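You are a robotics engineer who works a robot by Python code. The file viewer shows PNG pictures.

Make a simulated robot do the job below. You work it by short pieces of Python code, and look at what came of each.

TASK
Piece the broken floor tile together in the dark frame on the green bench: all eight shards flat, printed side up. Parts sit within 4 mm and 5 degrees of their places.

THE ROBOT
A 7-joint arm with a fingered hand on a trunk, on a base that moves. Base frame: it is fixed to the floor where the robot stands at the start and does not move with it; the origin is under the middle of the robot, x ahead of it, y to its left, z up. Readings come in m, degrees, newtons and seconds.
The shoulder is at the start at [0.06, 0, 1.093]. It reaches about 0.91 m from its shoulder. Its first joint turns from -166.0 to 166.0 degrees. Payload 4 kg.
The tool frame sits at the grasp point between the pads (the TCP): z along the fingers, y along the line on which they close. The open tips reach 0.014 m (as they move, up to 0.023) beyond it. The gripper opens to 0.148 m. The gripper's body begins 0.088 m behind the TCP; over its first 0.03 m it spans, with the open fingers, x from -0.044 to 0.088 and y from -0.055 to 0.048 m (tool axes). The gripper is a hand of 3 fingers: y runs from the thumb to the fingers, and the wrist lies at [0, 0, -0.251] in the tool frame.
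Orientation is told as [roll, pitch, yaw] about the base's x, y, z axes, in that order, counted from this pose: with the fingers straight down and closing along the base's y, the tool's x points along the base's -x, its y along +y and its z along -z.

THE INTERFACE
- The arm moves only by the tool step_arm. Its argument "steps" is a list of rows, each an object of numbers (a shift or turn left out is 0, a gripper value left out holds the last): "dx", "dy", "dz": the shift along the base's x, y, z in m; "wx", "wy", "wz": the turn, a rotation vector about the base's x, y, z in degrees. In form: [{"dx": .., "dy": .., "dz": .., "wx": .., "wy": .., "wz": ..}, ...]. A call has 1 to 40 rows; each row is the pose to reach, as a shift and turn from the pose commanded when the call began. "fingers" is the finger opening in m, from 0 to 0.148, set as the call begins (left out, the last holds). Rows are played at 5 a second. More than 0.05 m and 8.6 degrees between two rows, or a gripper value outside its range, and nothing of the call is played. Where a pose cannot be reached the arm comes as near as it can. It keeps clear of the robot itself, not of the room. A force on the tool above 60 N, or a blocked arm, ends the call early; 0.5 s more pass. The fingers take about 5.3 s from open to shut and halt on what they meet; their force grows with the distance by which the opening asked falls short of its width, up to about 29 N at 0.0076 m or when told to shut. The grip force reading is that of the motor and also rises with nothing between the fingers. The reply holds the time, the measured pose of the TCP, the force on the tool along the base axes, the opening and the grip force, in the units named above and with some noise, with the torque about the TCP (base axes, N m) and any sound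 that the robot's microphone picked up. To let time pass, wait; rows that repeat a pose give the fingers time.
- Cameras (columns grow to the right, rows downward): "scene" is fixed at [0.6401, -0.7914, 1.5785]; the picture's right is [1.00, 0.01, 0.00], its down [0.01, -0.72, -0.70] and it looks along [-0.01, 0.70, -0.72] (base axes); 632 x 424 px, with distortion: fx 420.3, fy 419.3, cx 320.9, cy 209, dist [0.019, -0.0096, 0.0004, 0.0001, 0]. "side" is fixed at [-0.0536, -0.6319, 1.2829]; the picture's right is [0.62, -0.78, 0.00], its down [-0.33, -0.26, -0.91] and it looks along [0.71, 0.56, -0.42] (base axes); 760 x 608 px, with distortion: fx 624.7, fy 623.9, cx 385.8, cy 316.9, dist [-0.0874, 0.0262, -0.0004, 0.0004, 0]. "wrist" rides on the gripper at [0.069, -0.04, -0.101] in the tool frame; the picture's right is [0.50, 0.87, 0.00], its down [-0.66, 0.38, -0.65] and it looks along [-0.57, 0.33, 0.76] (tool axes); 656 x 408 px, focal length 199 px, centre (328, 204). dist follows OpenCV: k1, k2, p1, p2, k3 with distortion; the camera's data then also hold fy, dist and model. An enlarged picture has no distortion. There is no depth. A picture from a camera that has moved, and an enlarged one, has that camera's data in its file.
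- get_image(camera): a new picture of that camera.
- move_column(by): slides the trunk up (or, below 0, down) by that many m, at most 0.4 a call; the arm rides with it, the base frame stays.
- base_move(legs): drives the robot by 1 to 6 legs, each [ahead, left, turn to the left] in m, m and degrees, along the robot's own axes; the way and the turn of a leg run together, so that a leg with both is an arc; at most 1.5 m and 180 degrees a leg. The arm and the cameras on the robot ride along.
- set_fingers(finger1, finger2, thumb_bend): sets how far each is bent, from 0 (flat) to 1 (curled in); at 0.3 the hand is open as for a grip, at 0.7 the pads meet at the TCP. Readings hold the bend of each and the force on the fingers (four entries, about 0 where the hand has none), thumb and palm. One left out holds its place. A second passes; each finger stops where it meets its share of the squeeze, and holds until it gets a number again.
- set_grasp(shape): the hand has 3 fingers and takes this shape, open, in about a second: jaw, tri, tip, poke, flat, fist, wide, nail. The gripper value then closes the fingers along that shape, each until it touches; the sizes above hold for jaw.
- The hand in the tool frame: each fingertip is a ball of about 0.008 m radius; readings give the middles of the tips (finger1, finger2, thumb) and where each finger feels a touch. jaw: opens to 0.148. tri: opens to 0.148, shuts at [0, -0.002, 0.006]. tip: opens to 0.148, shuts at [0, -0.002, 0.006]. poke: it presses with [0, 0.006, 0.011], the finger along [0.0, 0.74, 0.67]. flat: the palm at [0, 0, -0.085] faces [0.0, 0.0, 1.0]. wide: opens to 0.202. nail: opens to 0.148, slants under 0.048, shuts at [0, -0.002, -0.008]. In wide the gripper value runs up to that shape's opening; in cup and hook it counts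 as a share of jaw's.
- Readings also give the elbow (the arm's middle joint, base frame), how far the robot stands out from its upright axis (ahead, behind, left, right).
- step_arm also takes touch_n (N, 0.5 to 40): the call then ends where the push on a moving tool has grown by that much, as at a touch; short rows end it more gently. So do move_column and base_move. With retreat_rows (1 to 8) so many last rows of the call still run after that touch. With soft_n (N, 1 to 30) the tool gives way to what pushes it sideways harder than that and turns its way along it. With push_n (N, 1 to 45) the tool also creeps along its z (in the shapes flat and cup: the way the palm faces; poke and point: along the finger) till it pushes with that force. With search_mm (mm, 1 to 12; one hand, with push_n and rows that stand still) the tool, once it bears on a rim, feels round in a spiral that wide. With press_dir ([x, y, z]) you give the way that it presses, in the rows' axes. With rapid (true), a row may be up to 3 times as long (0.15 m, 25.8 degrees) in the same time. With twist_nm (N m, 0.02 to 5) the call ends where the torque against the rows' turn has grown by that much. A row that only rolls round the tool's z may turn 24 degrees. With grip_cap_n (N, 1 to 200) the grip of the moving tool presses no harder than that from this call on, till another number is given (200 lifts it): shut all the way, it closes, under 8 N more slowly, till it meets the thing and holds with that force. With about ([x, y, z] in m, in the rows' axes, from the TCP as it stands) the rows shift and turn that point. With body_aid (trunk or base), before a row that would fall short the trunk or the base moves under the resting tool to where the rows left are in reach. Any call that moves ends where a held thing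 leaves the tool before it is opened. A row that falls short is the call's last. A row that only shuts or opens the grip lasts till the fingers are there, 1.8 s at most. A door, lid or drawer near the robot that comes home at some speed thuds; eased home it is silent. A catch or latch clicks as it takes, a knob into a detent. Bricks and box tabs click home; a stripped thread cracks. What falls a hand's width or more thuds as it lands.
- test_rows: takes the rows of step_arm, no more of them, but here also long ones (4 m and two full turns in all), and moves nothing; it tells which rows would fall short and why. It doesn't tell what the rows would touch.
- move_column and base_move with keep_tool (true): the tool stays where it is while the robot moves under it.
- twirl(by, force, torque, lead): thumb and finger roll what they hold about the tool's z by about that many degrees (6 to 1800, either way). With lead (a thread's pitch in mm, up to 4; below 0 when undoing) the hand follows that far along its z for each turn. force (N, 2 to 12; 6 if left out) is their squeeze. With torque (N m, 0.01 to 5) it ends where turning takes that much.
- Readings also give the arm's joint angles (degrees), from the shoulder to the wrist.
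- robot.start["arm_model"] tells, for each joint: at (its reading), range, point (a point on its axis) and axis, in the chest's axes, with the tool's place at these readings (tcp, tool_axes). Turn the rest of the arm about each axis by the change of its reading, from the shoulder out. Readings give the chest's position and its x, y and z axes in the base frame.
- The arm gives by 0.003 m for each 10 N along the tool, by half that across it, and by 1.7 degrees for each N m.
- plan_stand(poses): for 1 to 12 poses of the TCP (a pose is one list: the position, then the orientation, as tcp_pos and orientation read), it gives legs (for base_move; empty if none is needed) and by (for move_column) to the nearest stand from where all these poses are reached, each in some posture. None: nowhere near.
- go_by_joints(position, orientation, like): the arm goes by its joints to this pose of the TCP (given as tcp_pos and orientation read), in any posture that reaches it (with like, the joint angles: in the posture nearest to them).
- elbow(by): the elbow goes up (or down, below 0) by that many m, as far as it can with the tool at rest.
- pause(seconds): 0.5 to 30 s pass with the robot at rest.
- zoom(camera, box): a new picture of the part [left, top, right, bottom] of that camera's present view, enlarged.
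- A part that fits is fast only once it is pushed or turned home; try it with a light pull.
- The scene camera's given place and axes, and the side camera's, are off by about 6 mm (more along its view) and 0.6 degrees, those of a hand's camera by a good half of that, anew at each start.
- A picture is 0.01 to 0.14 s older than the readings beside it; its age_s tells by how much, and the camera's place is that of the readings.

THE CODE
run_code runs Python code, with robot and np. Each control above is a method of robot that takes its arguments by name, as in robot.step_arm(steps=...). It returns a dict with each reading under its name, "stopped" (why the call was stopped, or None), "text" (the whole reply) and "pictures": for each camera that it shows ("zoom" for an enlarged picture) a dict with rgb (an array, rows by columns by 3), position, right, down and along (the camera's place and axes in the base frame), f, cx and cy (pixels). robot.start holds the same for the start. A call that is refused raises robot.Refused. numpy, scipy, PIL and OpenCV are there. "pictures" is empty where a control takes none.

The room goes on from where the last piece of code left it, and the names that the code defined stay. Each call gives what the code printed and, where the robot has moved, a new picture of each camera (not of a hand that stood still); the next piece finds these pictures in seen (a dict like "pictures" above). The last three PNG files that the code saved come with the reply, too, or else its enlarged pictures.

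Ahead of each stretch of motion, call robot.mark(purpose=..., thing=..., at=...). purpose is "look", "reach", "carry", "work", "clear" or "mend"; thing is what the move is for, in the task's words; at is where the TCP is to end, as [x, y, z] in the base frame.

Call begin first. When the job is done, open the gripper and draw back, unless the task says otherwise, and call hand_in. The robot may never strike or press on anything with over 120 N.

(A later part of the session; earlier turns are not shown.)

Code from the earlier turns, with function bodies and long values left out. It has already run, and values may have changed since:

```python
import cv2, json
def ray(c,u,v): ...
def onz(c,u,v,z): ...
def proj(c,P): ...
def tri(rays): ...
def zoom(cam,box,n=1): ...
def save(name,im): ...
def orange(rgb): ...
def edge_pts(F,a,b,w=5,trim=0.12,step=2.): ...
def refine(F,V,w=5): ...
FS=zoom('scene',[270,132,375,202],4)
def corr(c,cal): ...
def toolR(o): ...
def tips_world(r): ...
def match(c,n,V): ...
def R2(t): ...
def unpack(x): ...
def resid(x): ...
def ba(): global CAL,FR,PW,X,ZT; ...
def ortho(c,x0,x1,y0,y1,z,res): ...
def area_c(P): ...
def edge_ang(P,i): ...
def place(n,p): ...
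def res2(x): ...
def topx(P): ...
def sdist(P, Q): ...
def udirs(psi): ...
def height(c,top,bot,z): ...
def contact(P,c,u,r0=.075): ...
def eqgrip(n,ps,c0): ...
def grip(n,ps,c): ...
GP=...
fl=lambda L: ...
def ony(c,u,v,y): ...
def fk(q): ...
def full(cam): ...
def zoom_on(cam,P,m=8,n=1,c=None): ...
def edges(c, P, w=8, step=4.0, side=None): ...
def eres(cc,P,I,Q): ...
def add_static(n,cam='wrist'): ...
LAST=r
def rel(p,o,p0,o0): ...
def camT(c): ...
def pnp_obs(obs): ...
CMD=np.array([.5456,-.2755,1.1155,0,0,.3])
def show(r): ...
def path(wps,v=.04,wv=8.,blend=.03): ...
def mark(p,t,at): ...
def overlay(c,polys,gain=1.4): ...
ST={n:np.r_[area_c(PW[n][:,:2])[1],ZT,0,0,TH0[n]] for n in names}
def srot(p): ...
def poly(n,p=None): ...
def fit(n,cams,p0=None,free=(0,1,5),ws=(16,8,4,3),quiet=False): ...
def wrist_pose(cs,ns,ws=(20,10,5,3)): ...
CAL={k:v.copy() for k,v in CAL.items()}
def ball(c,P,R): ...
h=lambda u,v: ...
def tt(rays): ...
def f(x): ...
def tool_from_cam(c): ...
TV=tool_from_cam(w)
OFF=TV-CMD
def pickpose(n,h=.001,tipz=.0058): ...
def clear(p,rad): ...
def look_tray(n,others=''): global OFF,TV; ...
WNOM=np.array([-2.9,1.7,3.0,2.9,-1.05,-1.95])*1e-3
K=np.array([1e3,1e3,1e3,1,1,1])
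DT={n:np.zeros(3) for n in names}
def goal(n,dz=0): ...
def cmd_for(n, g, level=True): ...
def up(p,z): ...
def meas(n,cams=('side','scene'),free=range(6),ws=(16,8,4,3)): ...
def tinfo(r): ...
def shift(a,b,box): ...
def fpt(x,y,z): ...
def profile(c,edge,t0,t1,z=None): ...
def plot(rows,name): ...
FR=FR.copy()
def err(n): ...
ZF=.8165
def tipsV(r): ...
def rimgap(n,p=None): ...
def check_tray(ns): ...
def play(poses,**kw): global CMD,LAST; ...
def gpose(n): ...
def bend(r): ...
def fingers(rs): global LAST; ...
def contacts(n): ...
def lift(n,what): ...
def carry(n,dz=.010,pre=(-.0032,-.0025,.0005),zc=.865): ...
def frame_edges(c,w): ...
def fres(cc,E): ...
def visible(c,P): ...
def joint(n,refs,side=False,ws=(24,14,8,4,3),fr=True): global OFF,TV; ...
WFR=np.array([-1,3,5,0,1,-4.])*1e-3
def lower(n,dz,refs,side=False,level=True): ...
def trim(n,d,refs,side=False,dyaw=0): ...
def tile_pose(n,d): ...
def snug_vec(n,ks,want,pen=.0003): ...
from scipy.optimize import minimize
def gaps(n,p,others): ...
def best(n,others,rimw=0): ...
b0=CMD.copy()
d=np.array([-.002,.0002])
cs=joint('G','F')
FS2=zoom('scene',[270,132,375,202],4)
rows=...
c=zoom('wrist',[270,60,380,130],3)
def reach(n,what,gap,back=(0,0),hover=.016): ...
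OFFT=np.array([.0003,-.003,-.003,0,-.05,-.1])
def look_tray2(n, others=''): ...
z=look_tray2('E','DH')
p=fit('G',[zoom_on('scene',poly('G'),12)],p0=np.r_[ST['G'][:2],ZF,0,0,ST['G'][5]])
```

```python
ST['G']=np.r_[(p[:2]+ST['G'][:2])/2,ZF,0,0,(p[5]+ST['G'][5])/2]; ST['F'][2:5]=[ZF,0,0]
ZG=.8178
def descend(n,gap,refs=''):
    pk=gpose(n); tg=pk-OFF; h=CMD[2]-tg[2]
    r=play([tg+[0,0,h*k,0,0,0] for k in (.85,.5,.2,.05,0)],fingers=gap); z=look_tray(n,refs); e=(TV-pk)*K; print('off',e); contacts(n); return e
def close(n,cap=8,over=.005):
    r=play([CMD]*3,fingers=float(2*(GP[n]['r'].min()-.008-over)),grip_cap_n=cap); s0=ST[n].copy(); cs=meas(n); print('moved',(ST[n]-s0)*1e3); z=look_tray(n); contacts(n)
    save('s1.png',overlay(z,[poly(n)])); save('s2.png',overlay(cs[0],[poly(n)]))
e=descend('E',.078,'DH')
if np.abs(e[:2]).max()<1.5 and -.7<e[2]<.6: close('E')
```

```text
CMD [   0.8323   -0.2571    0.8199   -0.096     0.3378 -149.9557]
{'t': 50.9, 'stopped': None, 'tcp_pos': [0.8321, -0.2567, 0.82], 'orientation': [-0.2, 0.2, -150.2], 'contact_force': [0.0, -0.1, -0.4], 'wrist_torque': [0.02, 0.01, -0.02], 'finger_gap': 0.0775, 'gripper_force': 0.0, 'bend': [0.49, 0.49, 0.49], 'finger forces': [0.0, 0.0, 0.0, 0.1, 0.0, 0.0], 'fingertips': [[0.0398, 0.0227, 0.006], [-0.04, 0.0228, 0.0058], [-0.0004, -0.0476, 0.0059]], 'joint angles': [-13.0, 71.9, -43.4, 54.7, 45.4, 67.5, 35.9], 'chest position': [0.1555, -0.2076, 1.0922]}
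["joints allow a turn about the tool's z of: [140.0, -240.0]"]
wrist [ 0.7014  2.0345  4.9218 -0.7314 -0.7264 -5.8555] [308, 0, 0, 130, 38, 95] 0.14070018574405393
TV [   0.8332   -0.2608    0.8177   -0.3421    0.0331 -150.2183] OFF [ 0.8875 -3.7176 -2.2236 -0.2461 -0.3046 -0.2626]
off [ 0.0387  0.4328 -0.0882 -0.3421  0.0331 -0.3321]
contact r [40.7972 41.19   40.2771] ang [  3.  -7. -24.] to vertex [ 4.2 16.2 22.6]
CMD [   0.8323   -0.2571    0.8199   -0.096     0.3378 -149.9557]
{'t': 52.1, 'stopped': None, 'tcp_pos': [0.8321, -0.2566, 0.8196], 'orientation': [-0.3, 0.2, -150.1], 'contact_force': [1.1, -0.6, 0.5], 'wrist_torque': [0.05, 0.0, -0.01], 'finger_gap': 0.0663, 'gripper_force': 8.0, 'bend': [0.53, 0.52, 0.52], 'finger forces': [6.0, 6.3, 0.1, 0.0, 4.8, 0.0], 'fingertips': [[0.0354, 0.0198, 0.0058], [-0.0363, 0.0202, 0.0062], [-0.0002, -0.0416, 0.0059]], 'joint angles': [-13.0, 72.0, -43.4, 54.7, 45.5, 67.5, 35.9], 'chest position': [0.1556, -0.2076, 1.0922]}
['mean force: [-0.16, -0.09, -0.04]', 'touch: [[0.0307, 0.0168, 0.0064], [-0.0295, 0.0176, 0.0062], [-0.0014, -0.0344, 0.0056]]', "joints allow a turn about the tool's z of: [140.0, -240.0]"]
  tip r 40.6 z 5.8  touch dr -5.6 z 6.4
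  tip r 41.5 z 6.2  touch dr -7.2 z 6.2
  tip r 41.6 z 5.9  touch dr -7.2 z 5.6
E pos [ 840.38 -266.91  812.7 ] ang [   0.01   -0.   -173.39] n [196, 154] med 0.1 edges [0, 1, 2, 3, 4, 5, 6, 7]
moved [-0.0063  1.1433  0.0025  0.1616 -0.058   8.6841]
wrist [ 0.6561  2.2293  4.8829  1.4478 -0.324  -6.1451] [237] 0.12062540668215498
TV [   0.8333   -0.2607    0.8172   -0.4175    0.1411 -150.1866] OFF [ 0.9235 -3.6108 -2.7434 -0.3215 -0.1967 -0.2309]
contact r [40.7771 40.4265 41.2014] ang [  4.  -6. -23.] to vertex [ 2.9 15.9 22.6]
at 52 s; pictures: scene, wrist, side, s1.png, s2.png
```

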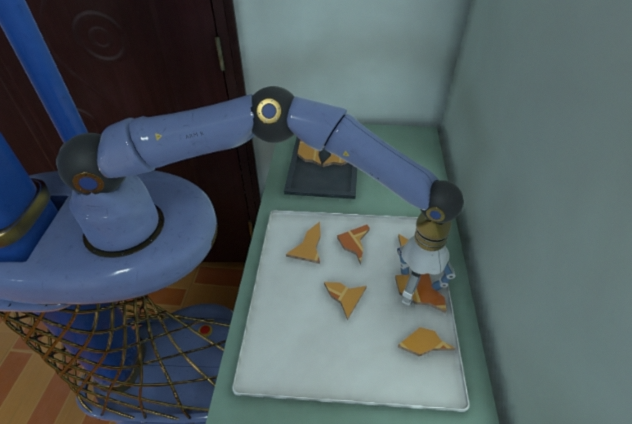

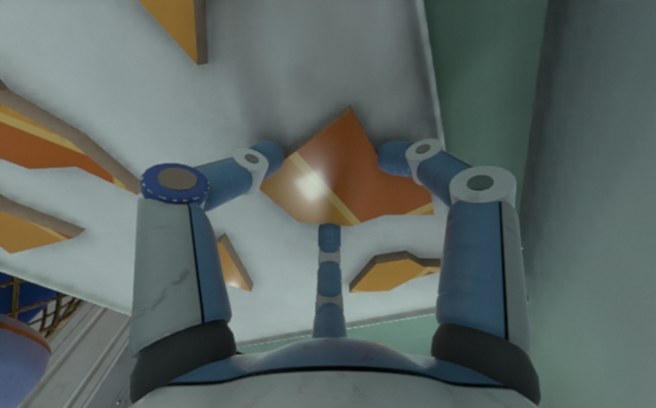

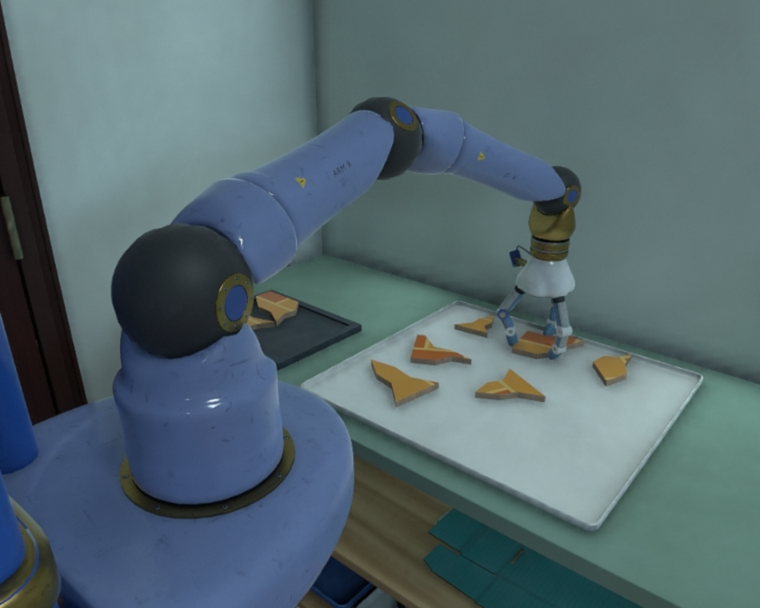

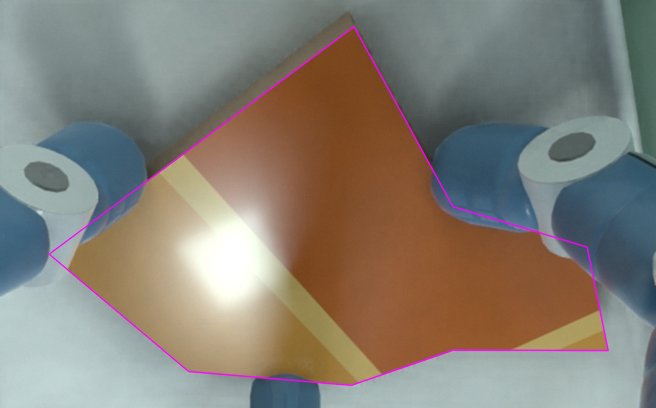

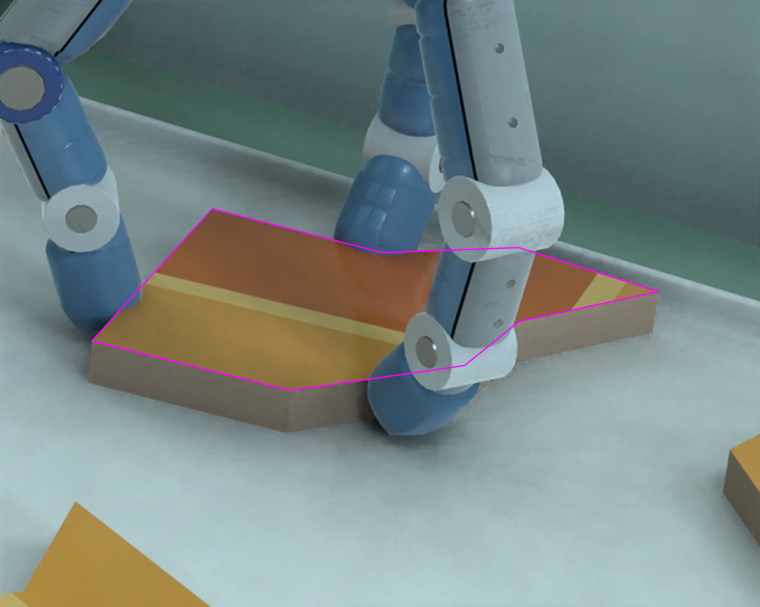

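```python
def after_carry(n,refs,side):
    cs=[zoom_on('scene',poly(n),12)]+([zoom_on('side',poly(n),12)] if side else [])
    ST[n]=fit(n,cs,ws=(24,16,8,4)); CAL['wrist']=WFR.copy(); look_tray2(n)
    cs=joint(n,refs,side)
    save('s1.png',overlay(zoom('wrist',[100,0,556,300]),[poly(n)]+[poly(m) for m in refs if visible(full('wrist'),poly(m))],1.8)); save('s2.png',overlay(cs[1],[poly(m) for m in n+refs]+[PW['fi']],1.8)); return cs
if lift('E','third corner shard') and carry('E',pre=(-.0015,-.0028,0)):
    cs=after_carry('E','FG',True)
```

```text
CMD [   0.8323   -0.2571    0.8389   -0.096     0.3378 -149.9557]
{'t': 53.3, 'stopped': None, 'tcp_pos': [0.8323, -0.2564, 0.8392], 'orientation': [-0.3, 0.2, -150.2], 'contact_force': [-0.2, -0.4, -0.8], 'wrist_torque': [-0.01, 0.02, 0.01], 'finger_gap': 0.0663, 'gripper_force': 8.3, 'bend': [0.53, 0.52, 0.52], 'finger forces': [6.0, 6.4, 0.0, 0.0, 4.7, 0.0], 'fingertips': [[0.0354, 0.0198, 0.0058], [-0.0363, 0.0202, 0.0062], [-0.0002, -0.0416, 0.0059]], 'joint angles': [-13.3, 70.0, -43.8, 55.3, 44.6, 68.9, 36.0], 'chest position': [0.1556, -0.2076, 1.0922]}
['touch: [[0.03, 0.017, 0.0054], [-0.0299, 0.0179, 0.006], [-0.0019, -0.0347, 0.006]]', "joints allow a turn about the tool's z of: [140.0, -240.0]"]
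  tip r 40.6 z 5.8  touch dr -6.1 z 5.4
  tip r 41.5 z 6.2  touch dr -6.7 z 6.0
  tip r 41.6 z 5.9  touch dr -6.8 z 6.0
E pos [ 839.65 -266.91  831.55] ang [  -0.      0.05 -173.47] n [197, 164] med 0.13 edges [0, 1, 2, 3, 4, 5, 6, 7]
lifted [-0.7266 -0.008  18.8495 -0.2035  0.9509 -1.3744]
CMD [ 0.6565  0.075   0.8339 -0.0725  0.3832 19.6567]
{'t': 58.8, 'stopped': None, 'tcp_pos': [0.6579, 0.0757, 0.834], 'orientation': [0.1, 0.2, 19.5], 'contact_force': [0.4, -0.9, -0.3], 'wrist_torque': [0.0, 0.01, 0.0], 'finger_gap': 0.0663, 'gripper_force': 7.4, 'bend': [0.53, 0.52, 0.52], 'finger forces': [6.0, 6.4, 0.1, 0.0, 4.6, 0.1], 'fingertips': [[0.0354, 0.0198, 0.0058], [-0.0363, 0.0202, 0.0062], [-0.0002, -0.0416, 0.0059]], 'joint angles': [-40.2, 48.5, -11.6, 88.2, 12.6, 44.8, -85.8], 'chest position': [0.1555, -0.2075, 1.0931]}
['touch: [[0.0297, 0.0166, 0.0057], [-0.0309, 0.018, 0.0052], [-0.0021, -0.034, 0.0065]]', "joints allow a turn about the tool's z of: [290.0, -130.0]"]
  tip r 40.6 z 5.8  touch dr -6.5 z 5.7
  tip r 41.5 z 6.2  touch dr -5.8 z 5.2
  tip r 41.6 z 5.9  touch dr -7.5 z 6.5
E pos [653.52  82.72 826.5 ] ang [ 0.    0.   -4.32] n [120, 151] med 0.55 edges [0, 1, 2, 3, 4, 5, 6, 7]
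wrist [ -2.2369   0.0735   5.9855  -8.555   -7.6687 -11.4799] [82] 0.1145508097529576
wrist [-2.3426  1.9477  5.2626  5.3168 -9.2498 -6.513 ] [229] 0.11000399821341392
TV [ 0.6592  0.0752  0.8308 -0.4256  0.1821 19.2005] OFF [ 2.676   0.1334 -3.1053 -0.3531 -0.2012 -0.4562]
joint [(196, 0.06), (120, 0.36), (146, 0.15), (179, 0.31), (132, 0.16), (2, 0.02), (46, 0.36), (21, 0.02), (85, 0.09)] ['F', 'G'] wrist [-3.0537  1.3955  5.6044 -0.5866 -2.2156 -6.8673]
TV [ 0.6593  0.0756  0.8306 -0.0025  0.0373 19.4793] OFF [ 2.7959  0.5527 -3.2701  0.07   -0.3459 -0.1773]
err E [-0.18  1.54  9.97] [ 0.4   0.05 -0.18]
rim gaps E {'R': array([1.39, 1.26]), 'B': array([2.4 , 2.69])}
at 59 s; pictures: scene, wrist, side, s1.png, s2.png
```

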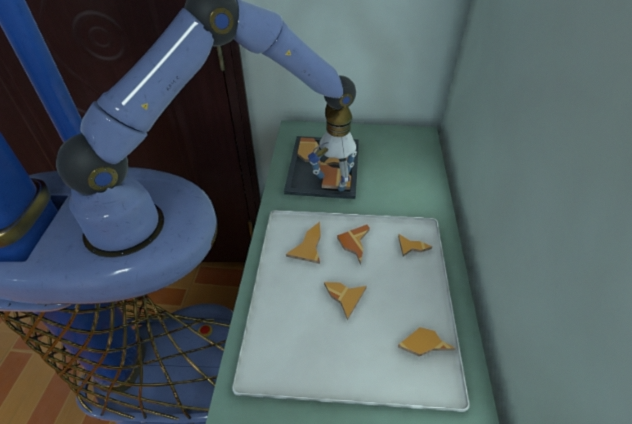

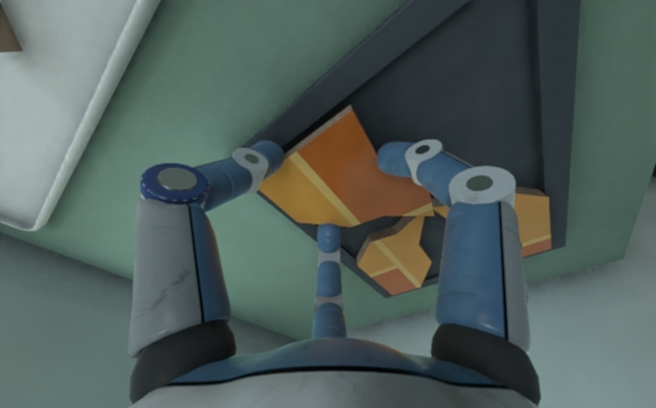

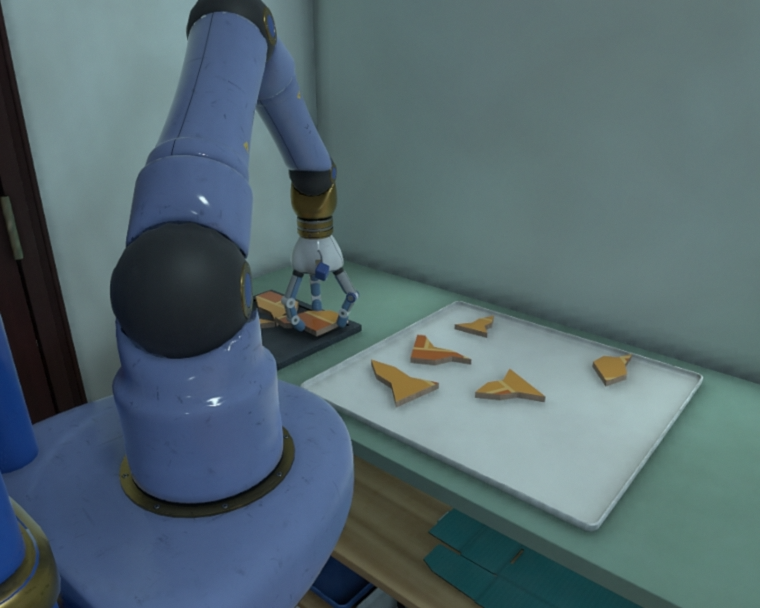

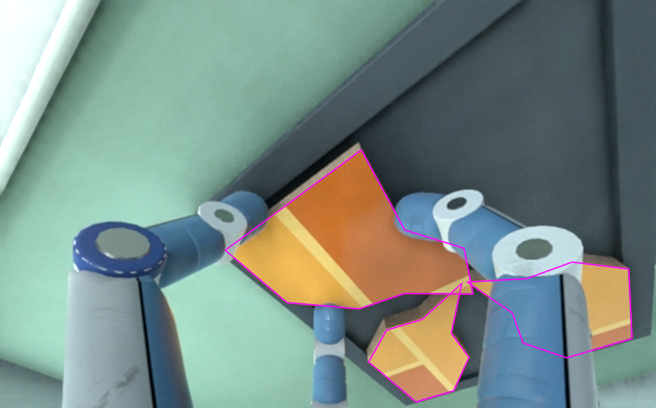

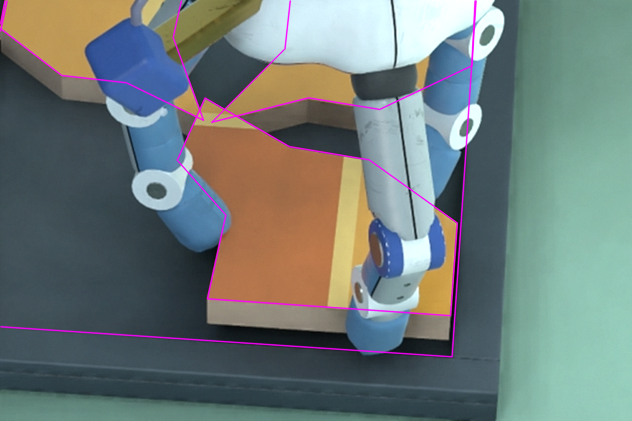

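```python
def gapnow(n,o): g={k:round(float(v.min()*1e3),2) for k,v in gaps(n,ST[n],o).items()}; print('gaps',n,g); return g
gapnow('E','FG'); DT['E']=np.array([.0002,-.0002,0])
cs=lower('E',.005,'FG',True); gapnow('E','FG'); save('s1.png',overlay(cs[1],[poly('E')],1.8))
```

```text
gaps E {'rim': 1.26, 'F': 1.7, 'G': 1.27}
CMD [ 0.6569  0.0733  0.829  -0.469   0.4742 19.8384]
{'t': 59.8, 'stopped': None, 'tcp_pos': [0.6584, 0.0732, 0.8284], 'orientation': [-0.4, 0.4, 19.8], 'contact_force': [-0.4, 0.0, -1.9], 'wrist_torque': [-0.02, -0.04, 0.0], 'finger_gap': 0.0663, 'gripper_force': 8.4, 'bend': [0.53, 0.52, 0.52], 'finger forces': [5.9, 6.4, 0.0, 0.0, 4.6, 0.0], 'fingertips': [[0.0354, 0.0198, 0.0058], [-0.0363, 0.0202, 0.0062], [-0.0002, -0.0416, 0.0059]], 'joint angles': [-40.2, 49.1, -11.7, 88.0, 12.2, 44.6, -85.9], 'chest position': [0.1556, -0.2075, 1.0931]}
['touch: [[0.0294, 0.0178, 0.0064], [-0.0319, 0.0181, 0.0061], [-0.0018, -0.0345, 0.0057]]', "joints allow a turn about the tool's z of: [290.0, -130.0]"]
  tip r 40.6 z 5.8  touch dr -6.2 z 6.4
  tip r 41.5 z 6.2  touch dr -4.9 z 6.1
  tip r 41.6 z 5.9  touch dr -7.1 z 5.7
joint [(200, 0.07), (125, 0.23), (157, 0.1), (192, 0.33), (133, 0.16), (2, 0.09), (44, 0.31), (24, 0.08), (86, 0.11)] ['F', 'G'] wrist [-2.8731  1.9145  4.4977 -0.4264 -1.1233 -7.437 ]
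TV [ 0.6597  0.0736  0.8256 -0.4805  0.2341 19.7949] OFF [ 2.8862  0.2776 -3.3467 -0.0115 -0.2401 -0.0435]
err E [ 0.07 -0.27  4.87] [-0.08  0.04  0.15]
rim gaps E {'R': array([0.59, 0.71]), 'B': array([0.68, 0.52])}
gaps E {'rim': 0.52, 'F': 3.35, 'G': 3.46}
at 60 s; pictures: scene, wrist, side, s1.png
```

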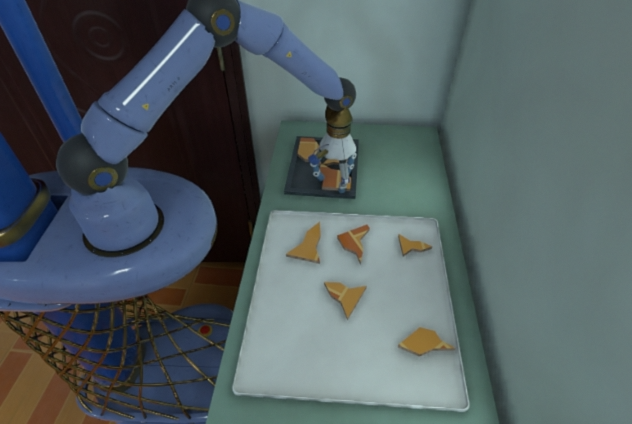

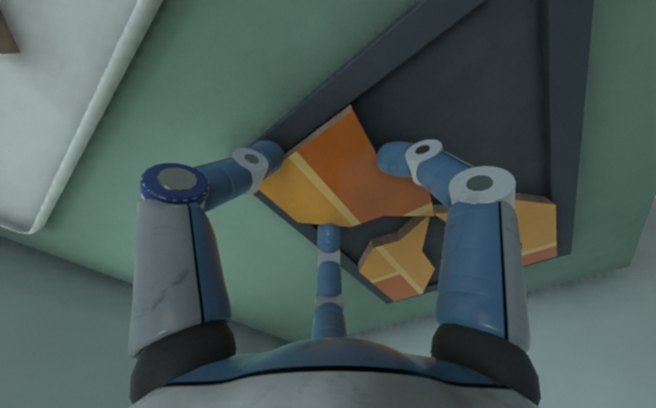

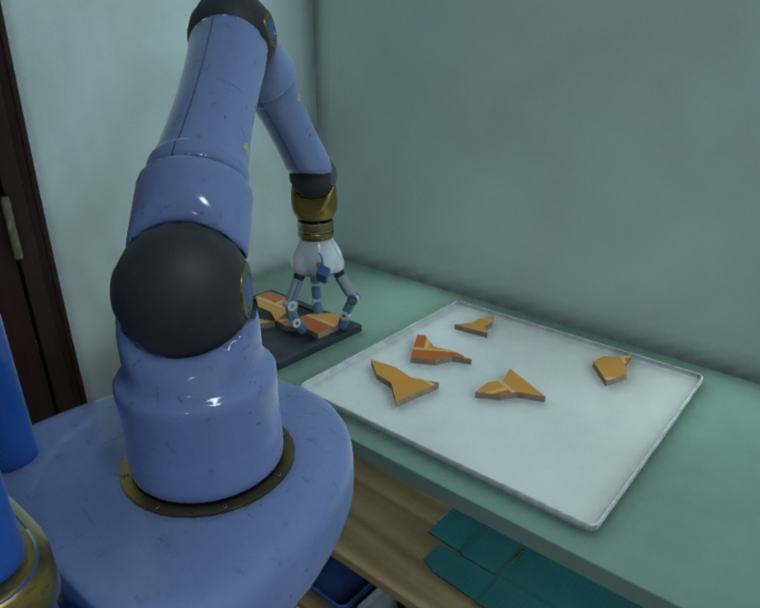

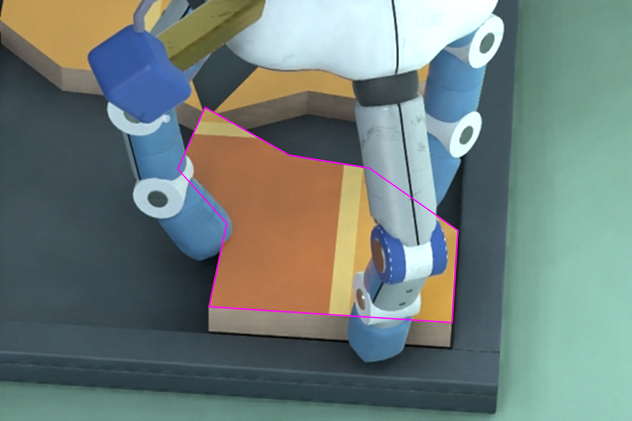

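```python
def release(n,what,gap,refs,side):
    mark('clear',what,CMD); s0=ST[n].copy(); t0=TV.copy()
    r=play([CMD],fingers=gap); ST[n][2:5]=[ZF,0,0]
    cs=joint(n,refs,side); d=ST[n]-s0; print('release shift',d[:3]*1e3,np.degrees(d[3:]),'hand',(TV-t0)*K); gapnow(n,refs)
    save('s1.png',overlay(cs[0],[poly(n)],1.6)); save('s2.png',overlay(cs[1],[poly(n)],1.8))
    if side: save('s3.png',overlay(cs[2],[poly(n)],1.8))
release('E','third corner shard',.074,'FG',True)
best('D','FEG');best('B','EG')
```

```text
CMD [ 0.6569  0.0733  0.829  -0.469   0.4742 19.8384]
{'t': 60.8, 'stopped': None, 'tcp_pos': [0.6585, 0.0734, 0.8282], 'orientation': [-0.4, 0.4, 19.8], 'contact_force': [0.2, 0.1, -0.4], 'wrist_torque': [-0.01, 0.01, -0.01], 'finger_gap': 0.0732, 'gripper_force': 0.1, 'bend': [0.5, 0.5, 0.5], 'finger forces': [0.0, 0.0, 0.0, 0.0, 0.1, 0.0], 'fingertips': [[0.0377, 0.0215, 0.0062], [-0.0393, 0.0224, 0.0065], [0.0002, -0.0439, 0.0056]], 'joint angles': [-40.2, 49.2, -11.7, 88.0, 12.2, 44.6, -85.9], 'chest position': [0.1554, -0.2075, 1.0931]}
['mean force: [-0.28, -0.17, -0.49]', "joints allow a turn about the tool's z of: [290.0, -130.0]"]
joint [(224, 0.05), (126, 0.29), (174, 0.12), (193, 0.34), (134, 0.15), (3, 0.06), (43, 0.33), (25, 0.07), (88, 0.12)] ['F', 'G'] wrist [-3.0596  1.6998  4.4972 -0.4297 -1.4555 -7.4413]
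TV [ 0.6598  0.0735  0.8253 -0.4753  0.2115 19.7896] OFF [ 2.9633  0.1509 -3.6543 -0.0063 -0.2627 -0.0488]
err E [ 0.01 -0.89  0.06] [ 0.1  -0.15  0.36]
rim gaps E {'R': array([0.46, 0.75]), 'B': array([ 0.22, -0.22])}
release shift [-0.0602 -0.6231 -4.8102] [ 0.188  -0.1837  0.2098] hand [ 0.0771 -0.1267 -0.3076  0.0052 -0.0226 -0.0054]
gaps E {'rim': -0.22, 'F': 4.12, 'G': 4.18}
best D [ 0.03 -0.41] 0.13 {'rim': np.float64(0.94), 'F': np.float64(1.03), 'E': np.float64(1.08), 'G': np.float64(3.05)}
best B [-0.45 -0.16] 0.24 {'rim': np.float64(0.66), 'E': np.float64(0.65), 'G': np.float64(3.78)}
at 61 s; pictures: scene, wrist, side, s1.png, s2.png, s3.png
```

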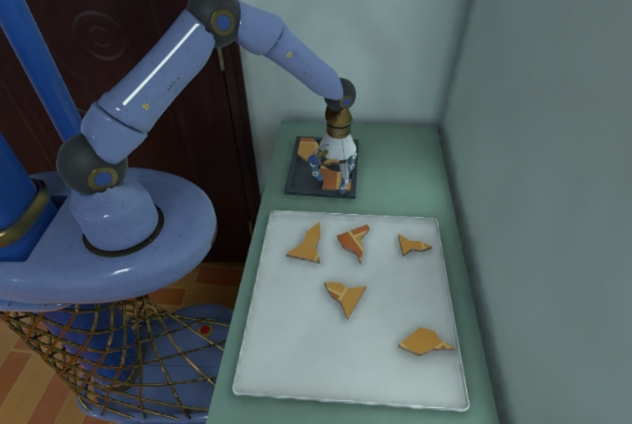

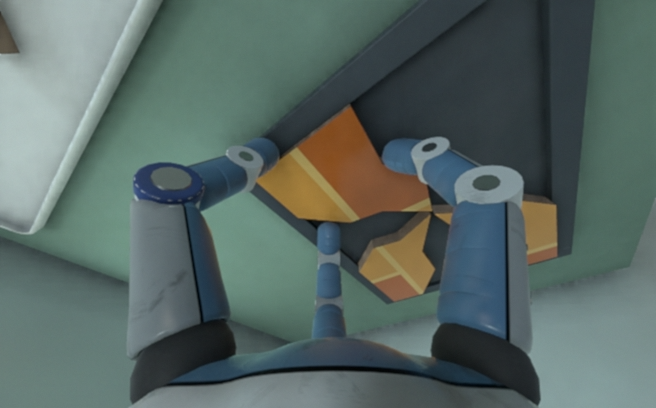

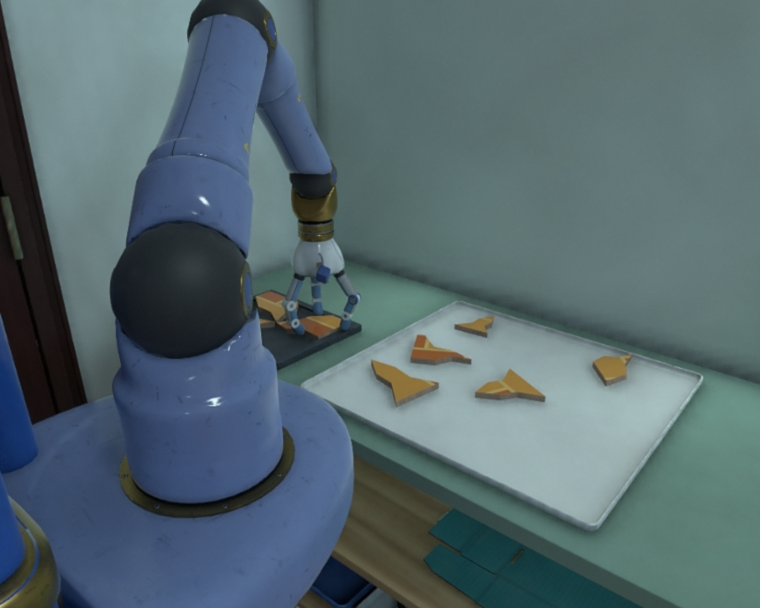

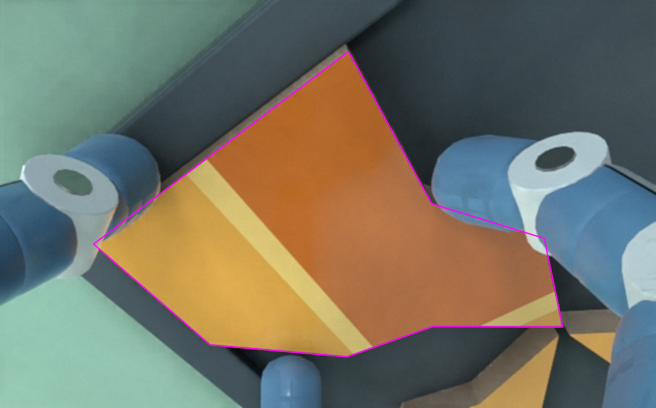

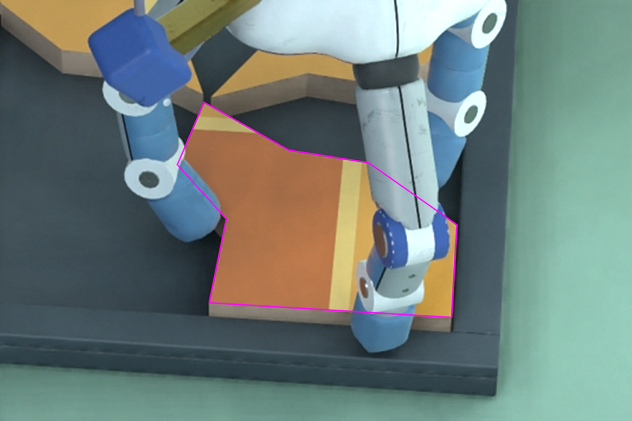

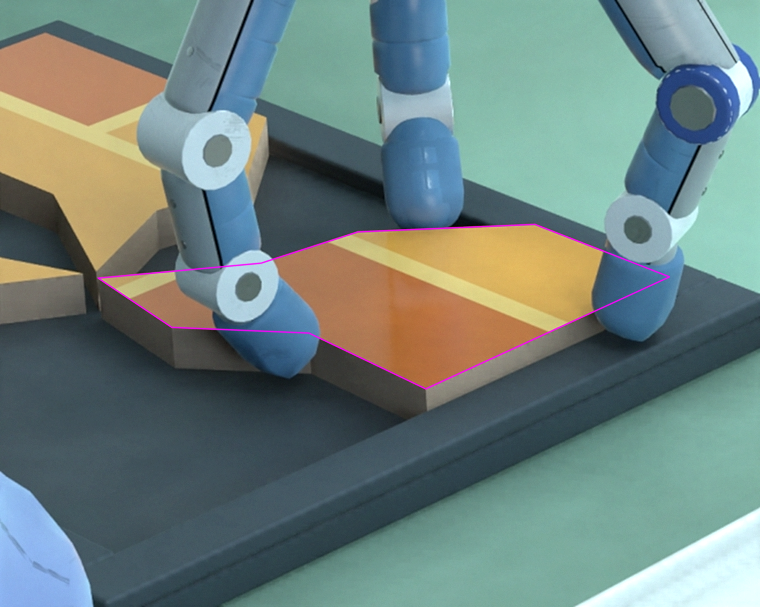

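```python
DT['E']*=0
d=snug_vec('E',[0,1],[.0012,-.001,0],0.0003)
Q=tipsV(LAST); P=poly('E',tile_pose('E',[.0012,-.001,0]))[:,:2]
for dd in ([.003,-.004],[.004,-.005],[.005,-.006]): print(dd,(sdist(P,Q[:,:2]+dd)[0]-(np.sqrt(.008**2-(Q[:,2]-ZF)**2)-.0025))*1e3)
```

```text
gaps [2.994  5.305  2.9744] h [2.576  1.9843 3.58  ]
d [  3.1154 -10.5445] push dirs [  -2.9077 -133.0809]
[0.003, -0.004] [0.5828 4.0885 6.7058]
[0.004, -0.005] [-0.5275  4.1355  7.6363]
[0.005, -0.006] [-1.6378  4.1825  8.5668]
at 61 s; pictures: none, as the robot has not moved
```

```python
b0=CMD.copy(); d=np.array([.0043,-.004,.0007]); mark('work','third corner shard',b0[:3]+d)
r=play([b0+np.r_[d*k,0,0,0] for k in (.4,.7,.88,1)],touch_n=2.5)
cs=joint('E','FG',True); best('D','FEG');best('B','EG'); save('s1.png',overlay(cs[1],[poly('E')],1.8))
```

```text
CMD [ 0.6612  0.0693  0.8297 -0.469   0.4742 19.8384]
{'t': 61.9, 'stopped': None, 'tcp_pos': [0.6612, 0.0692, 0.8291], 'orientation': [-0.4, 0.4, 19.8], 'contact_force': [0.6, 0.3, 0.6], 'wrist_torque': [0.0, -0.02, 0.03], 'finger_gap': 0.0736, 'gripper_force': 0.1, 'bend': [0.5, 0.5, 0.5], 'finger forces': [0.1, 0.1, 0.2, 0.1, 0.0, 0.0], 'fingertips': [[0.0388, 0.0222, 0.0059], [-0.0393, 0.0224, 0.0065], [0.0003, -0.0455, 0.0065]], 'joint angles': [-39.4, 49.2, -11.6, 87.6, 12.1, 44.9, -86.4], 'chest position': [0.1554, -0.2076, 1.0931]}
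["joints allow a turn about the tool's z of: [290.0, -130.0]"]
joint [(225, 0.08), (114, 0.29), (194, 0.11), (196, 0.34), (131, 0.16), (5, 0.09), (43, 0.38), (24, 0.08), (89, 0.09)] ['F', 'G'] wrist [-2.1638  2.3046  5.9754 -0.3052 -1.6729 -4.4193]
TV [ 0.6639  0.0691  0.8259 -0.4636  0.2595 19.7758] OFF [ 2.7178 -0.2018 -3.7386  0.0054 -0.2147 -0.0627]
err E [ 0.18 -1.12  0.07] [ 0.1  -0.15  0.34]
rim gaps E {'R': array([0.5 , 0.77]), 'B': array([ 0.18, -0.22])}
best D [ 0.03 -0.43] 0.12 {'rim': np.float64(0.95), 'F': np.float64(1.03), 'E': np.float64(1.1), 'G': np.float64(3.05)}
best B [-0.45 -0.17] 0.23 {'rim': np.float64(0.65), 'E': np.float64(0.65), 'G': np.float64(3.79)}
at 62 s; pictures: scene, wrist, side, s1.png
```

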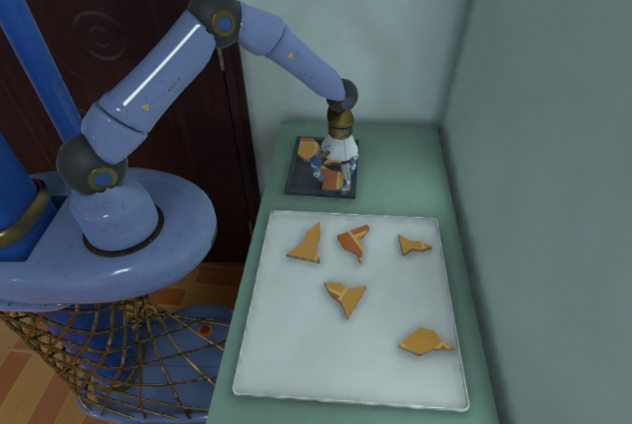

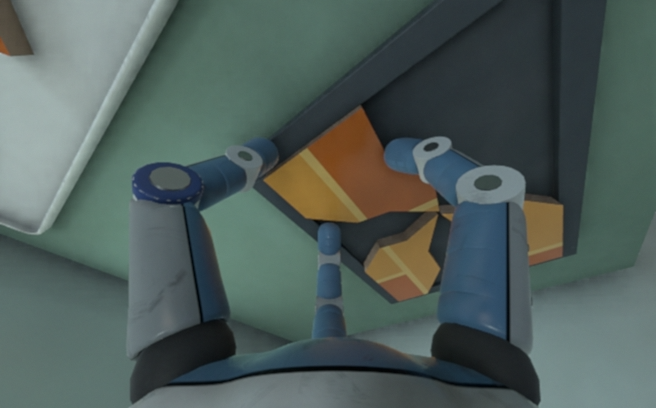

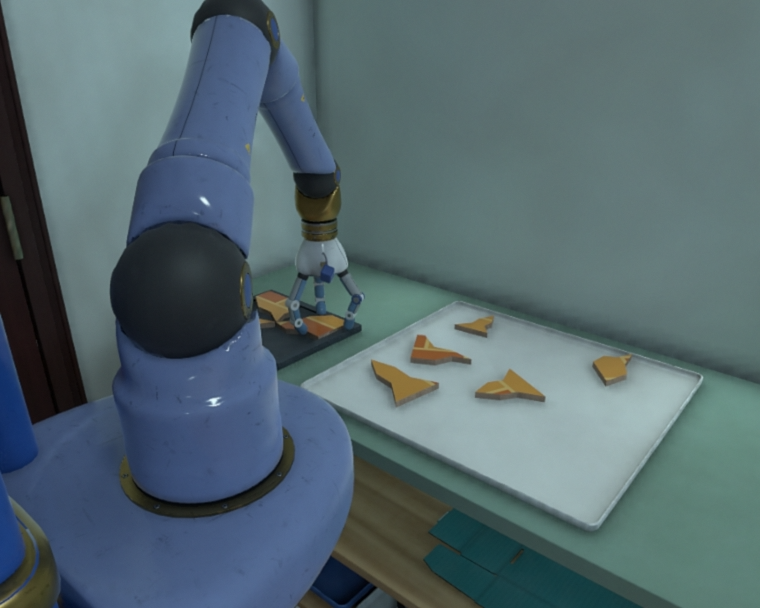

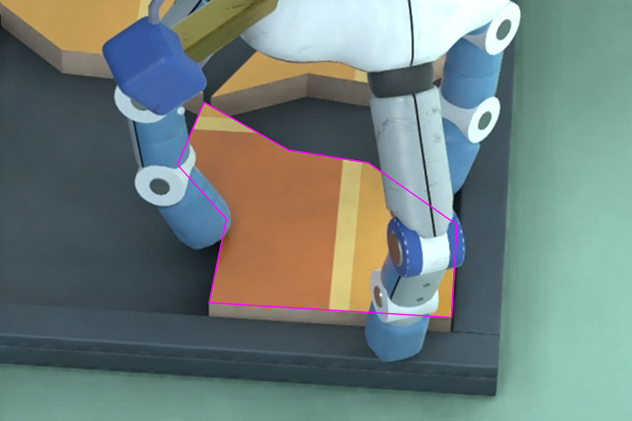

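```python
b0=CMD.copy(); d=np.array([.0026,-.0008,0]); mark('work','third corner shard',b0[:3]+d)
r=play([b0+np.r_[d*k,0,0,0] for k in (.4,.75,1)],touch_n=2.5)
cs=joint('E','FG',True); best('D','FEG');best('B','EG'); save('s1.png',overlay(cs[1],[poly('E')],1.8))
```

```text
CMD [ 0.6638  0.0685  0.8297 -0.469   0.4742 19.8384]
{'t': 62.7, 'stopped': None, 'tcp_pos': [0.6643, 0.0681, 0.8288], 'orientation': [-0.4, 0.4, 19.8], 'contact_force': [-0.4, 0.6, 0.5], 'wrist_torque': [-0.03, 0.01, 0.0], 'finger_gap': 0.0742, 'gripper_force': 0.1, 'bend': [0.5, 0.5, 0.5], 'finger forces': [0.8, 0.1, 0.0, 0.0, 0.1, 0.0], 'fingertips': [[0.0397, 0.0225, 0.0053], [-0.0393, 0.0224, 0.0065], [0.0003, -0.0455, 0.0065]], 'joint angles': [-39.2, 49.5, -11.6, 87.2, 12.1, 45.1, -86.6], 'chest position': [0.1554, -0.2075, 1.0931]}
['touch: [[0.0346, 0.0207, 0.0111], -, -]', "joints allow a turn about the tool's z of: [290.0, -130.0]"]
  tip r 45.6 z 5.3  touch dr -5.3 z 11.1
joint [(215, 0.07), (110, 0.25), (200, 0.1), (192, 0.31), (126, 0.14), (6, 0.03), (44, 0.34), (24, 0.04), (88, 0.08)] ['F', 'G'] wrist [-2.9868  1.0232  4.5496 -1.6582 -1.9545 -6.4539]
TV [ 0.6657  0.0687  0.8261 -0.4681  0.2598 19.815 ] OFF [ 1.9808  0.1371 -3.5904  0.0009 -0.2143 -0.0235]
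err E [ 0.35 -1.17  0.07] [ 0.13 -0.16  0.38]
rim gaps E {'R': array([0.29, 0.59]), 'B': array([ 0.18, -0.28])}
best D [ 0.04 -0.39] 0.14 {'rim': np.float64(0.91), 'F': np.float64(1.01), 'E': np.float64(1.04), 'G': np.float64(3.04)}
best B [-0.41 -0.13] 0.23 {'rim': np.float64(0.69), 'E': np.float64(0.68), 'G': np.float64(3.74)}
at 63 s; pictures: scene, wrist, side, s1.png
```

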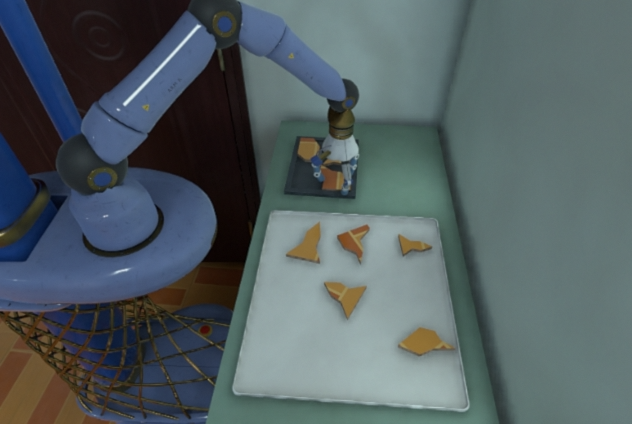

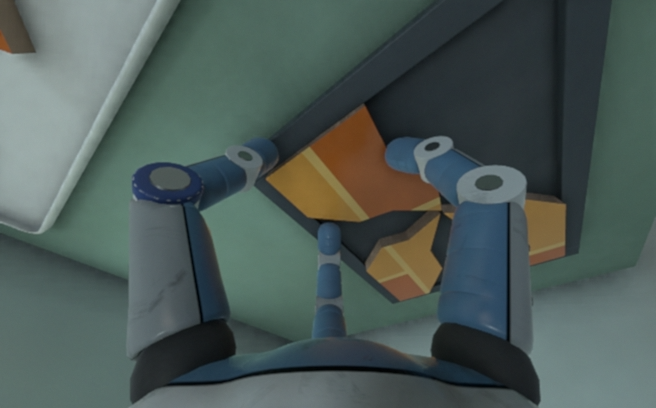

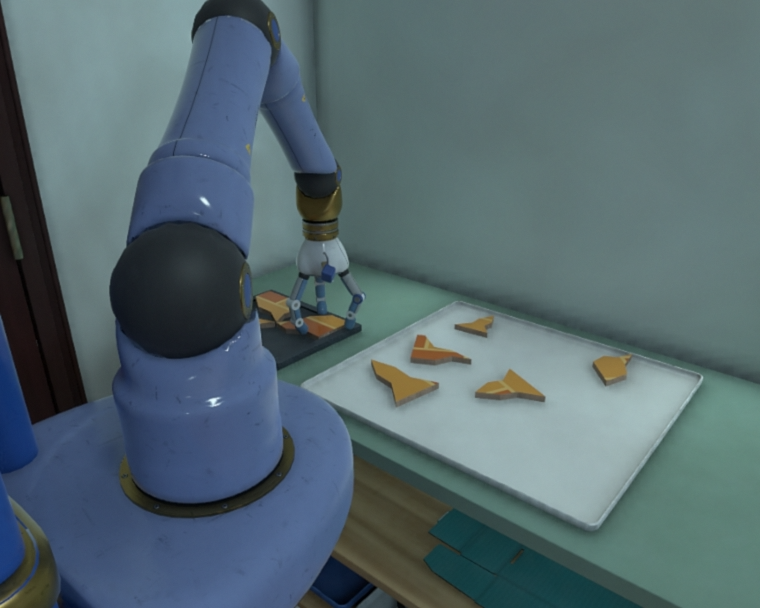

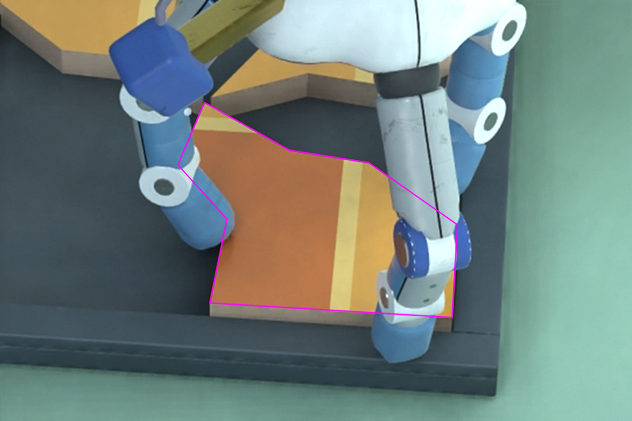

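```python
b0=CMD.copy(); d=np.array([.003,0,-.0003]); mark('work','third corner shard',b0[:3]+d)
r=play([b0+np.r_[d*k,0,0,0] for k in (.35,.6,.8,1)],touch_n=2.5)
cs=joint('E','FG',True); best('D','FEG');best('B','EG'); save('s1.png',overlay(cs[1],[poly('E')],1.8))
```

```text
CMD [ 0.6668  0.0685  0.8294 -0.469   0.4742 19.8384]
{'t': 64.0, 'stopped': None, 'tcp_pos': [0.6663, 0.0687, 0.8298], 'orientation': [-0.4, 0.5, 19.7], 'contact_force': [-3.0, 0.2, 2.0], 'wrist_torque': [0.02, 0.09, 0.01], 'finger_gap': 0.0748, 'gripper_force': 0.1, 'bend': [0.49, 0.5, 0.5], 'finger forces': [2.3, 0.1, 0.0, 0.0, 0.1, 0.0], 'fingertips': [[0.0405, 0.0248, 0.0063], [-0.0393, 0.0224, 0.0065], [0.0003, -0.0455, 0.0065]], 'joint angles': [-38.9, 49.8, -11.5, 86.3, 12.0, 45.7, -86.7], 'chest position': [0.1552, -0.2075, 1.0931]}
['touch: [[0.0378, 0.022, 0.0119], -, -]', "joints allow a turn about the tool's z of: [290.0, -130.0]"]
  tip r 47.5 z 6.3  touch dr -3.8 z 11.9
joint [(216, 0.08), (104, 0.2), (202, 0.12), (194, 0.35), (125, 0.16), (7, 0.12), (43, 0.42), (23, 0.11), (87, 0.11)] ['F', 'G'] wrist [-2.7571  1.9235  5.5143 -1.9224 -2.8698 -6.1403]
TV [ 0.6688  0.0682  0.8263 -0.4143  0.3679 19.7859] OFF [ 2.0585 -0.3101 -3.046   0.0546 -0.1063 -0.0525]
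err E [ 0.42 -1.2   0.1 ] [ 0.09 -0.16  0.32]
rim gaps E {'R': array([0.26, 0.51]), 'B': array([ 0.1 , -0.28])}
best D [ 0.06 -0.37] 0.13 {'rim': np.float64(0.91), 'F': np.float64(1.01), 'E': np.float64(1.05), 'G': np.float64(3.02)}
best B [-0.37 -0.11] 0.21 {'rim': np.float64(0.73), 'E': np.float64(0.73), 'G': np.float64(3.71)}
at 64 s; pictures: scene, wrist, side, s1.png
```

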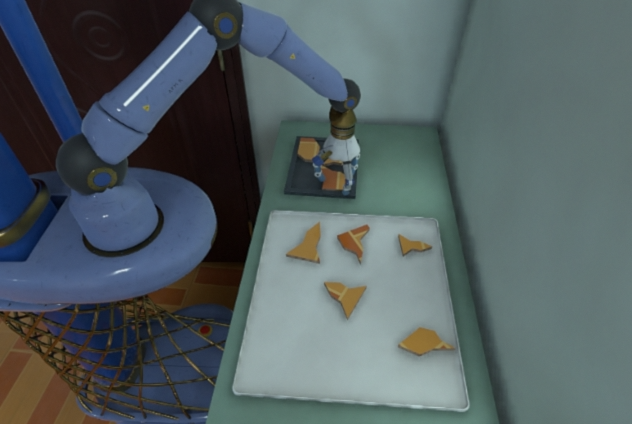

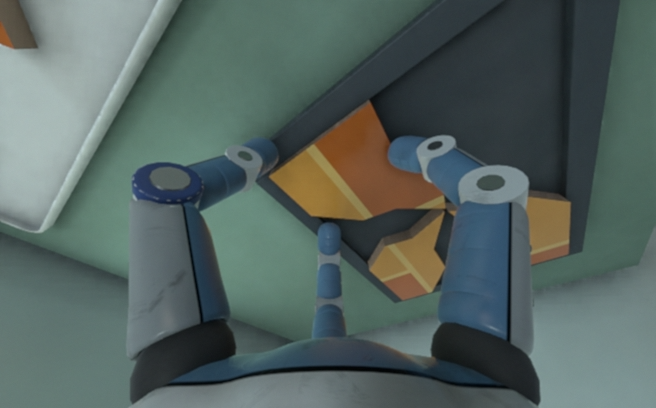

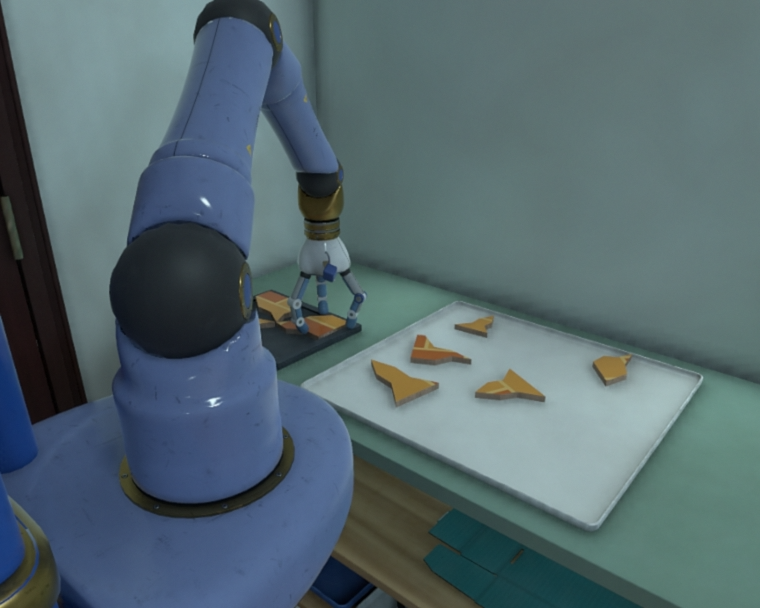

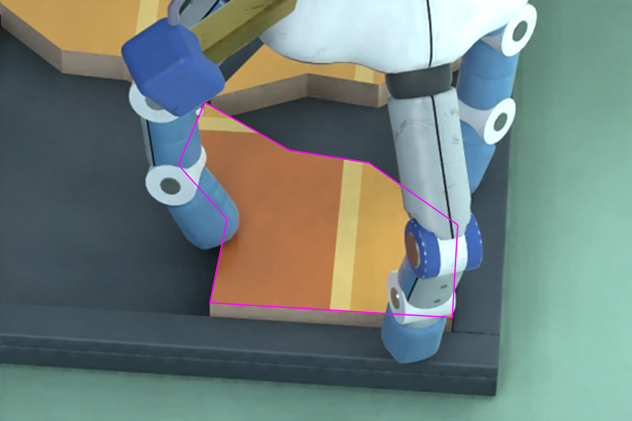

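```python
GP['A']=eqgrip('A',-181,(1,19,29)); check_tray('A')
OFFT=np.array([.0007,-.002,-.003,0,-.2,-.1])
r=reach('A','long edge shard',.078,(-.005,0))
CAL['wrist']=WNOM.copy(); check_tray('A')
z=look_tray2('A','BD'); save('s1.png',overlay(z,[poly('A')]))
def settle(n,cams=('scene','side')):
    p=fit(n,[zoom_on(c,poly(n),12,n=2) for c in cams],p0=np.r_[ST[n][:2],ZF,0,0,ST[n][5]]); print('   moved',(p-ST[n])*1e3); ST[n]=p; rimgap(n)
settle('E')
```

```text
A pos [ 594.69 -149.26  812.7 ] ang [  0.     0.   166.58] n [301, 177] med 0.19 edges [0, 1, 2, 3, 4, 5, 6]
   moved [-0.04 -0.11]
{'A': array([17.9, 17.1, 17.9])}
CMD [  0.5888  -0.1657   0.8368   0.       0.2    -14.315 ]
{'t': 66.7, 'stopped': None, 'tcp_pos': [0.5884, -0.1667, 0.8358], 'orientation': [-0.1, 0.2, -14.3], 'contact_force': [1.0, -0.3, 0.3], 'wrist_torque': [0.0, 0.04, -0.01], 'finger_gap': 0.0771, 'gripper_force': 0.0, 'bend': [0.49, 0.49, 0.49], 'finger forces': [0.0, 0.0, 0.0, 0.1, 0.0, 0.0], 'fingertips': [[0.0416, 0.0234, 0.0057], [-0.041, 0.0236, 0.0066], [-0.0003, -0.046, 0.0069]], 'joint angles': [-22.4, 32.4, -19.1, 123.6, 22.4, 27.5, -89.3], 'chest position': [0.1555, -0.2076, 1.0927]}
["joints allow a turn about the tool's z of: [300.0, -160.0]"]
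A pos [ 594.69 -149.27  812.7 ] ang [  0.     0.   166.58] n [222, 112] med 0.17 edges [0, 1, 2, 3, 4, 5, 6]
   moved [ 0.01 -0.01]
wrist [-3.1545  2.4594  3.9243 -2.0664 -0.6108 -4.2784] [88, 32, 10] 0.1044531150851683
wrist [-3.2387  2.138   3.8015 -0.8087 -1.7905 -3.7314] [256, 0, 0, 81, 91, 30] 0.10825074930828862
TV [  0.5895  -0.168    0.8335  -0.0911   0.1024 -14.4914] OFF [ 0.6637 -2.3158 -3.272  -0.0911 -0.0976 -0.1763]
E pos [654.36  80.47 816.5 ] ang [ 0.    0.   -3.57] n [181, 260] med 0.25 edges [0, 1, 2, 3, 4, 5, 6, 7]
   moved [ 0.1965  0.1389 -0.1039 -1.5931  2.7294 -0.5412]
rim gaps E {'R': array([0.09, 0.32]), 'B': array([ 0.23, -0.11])}
at 67 s; pictures: scene, wrist, side, s1.png
```

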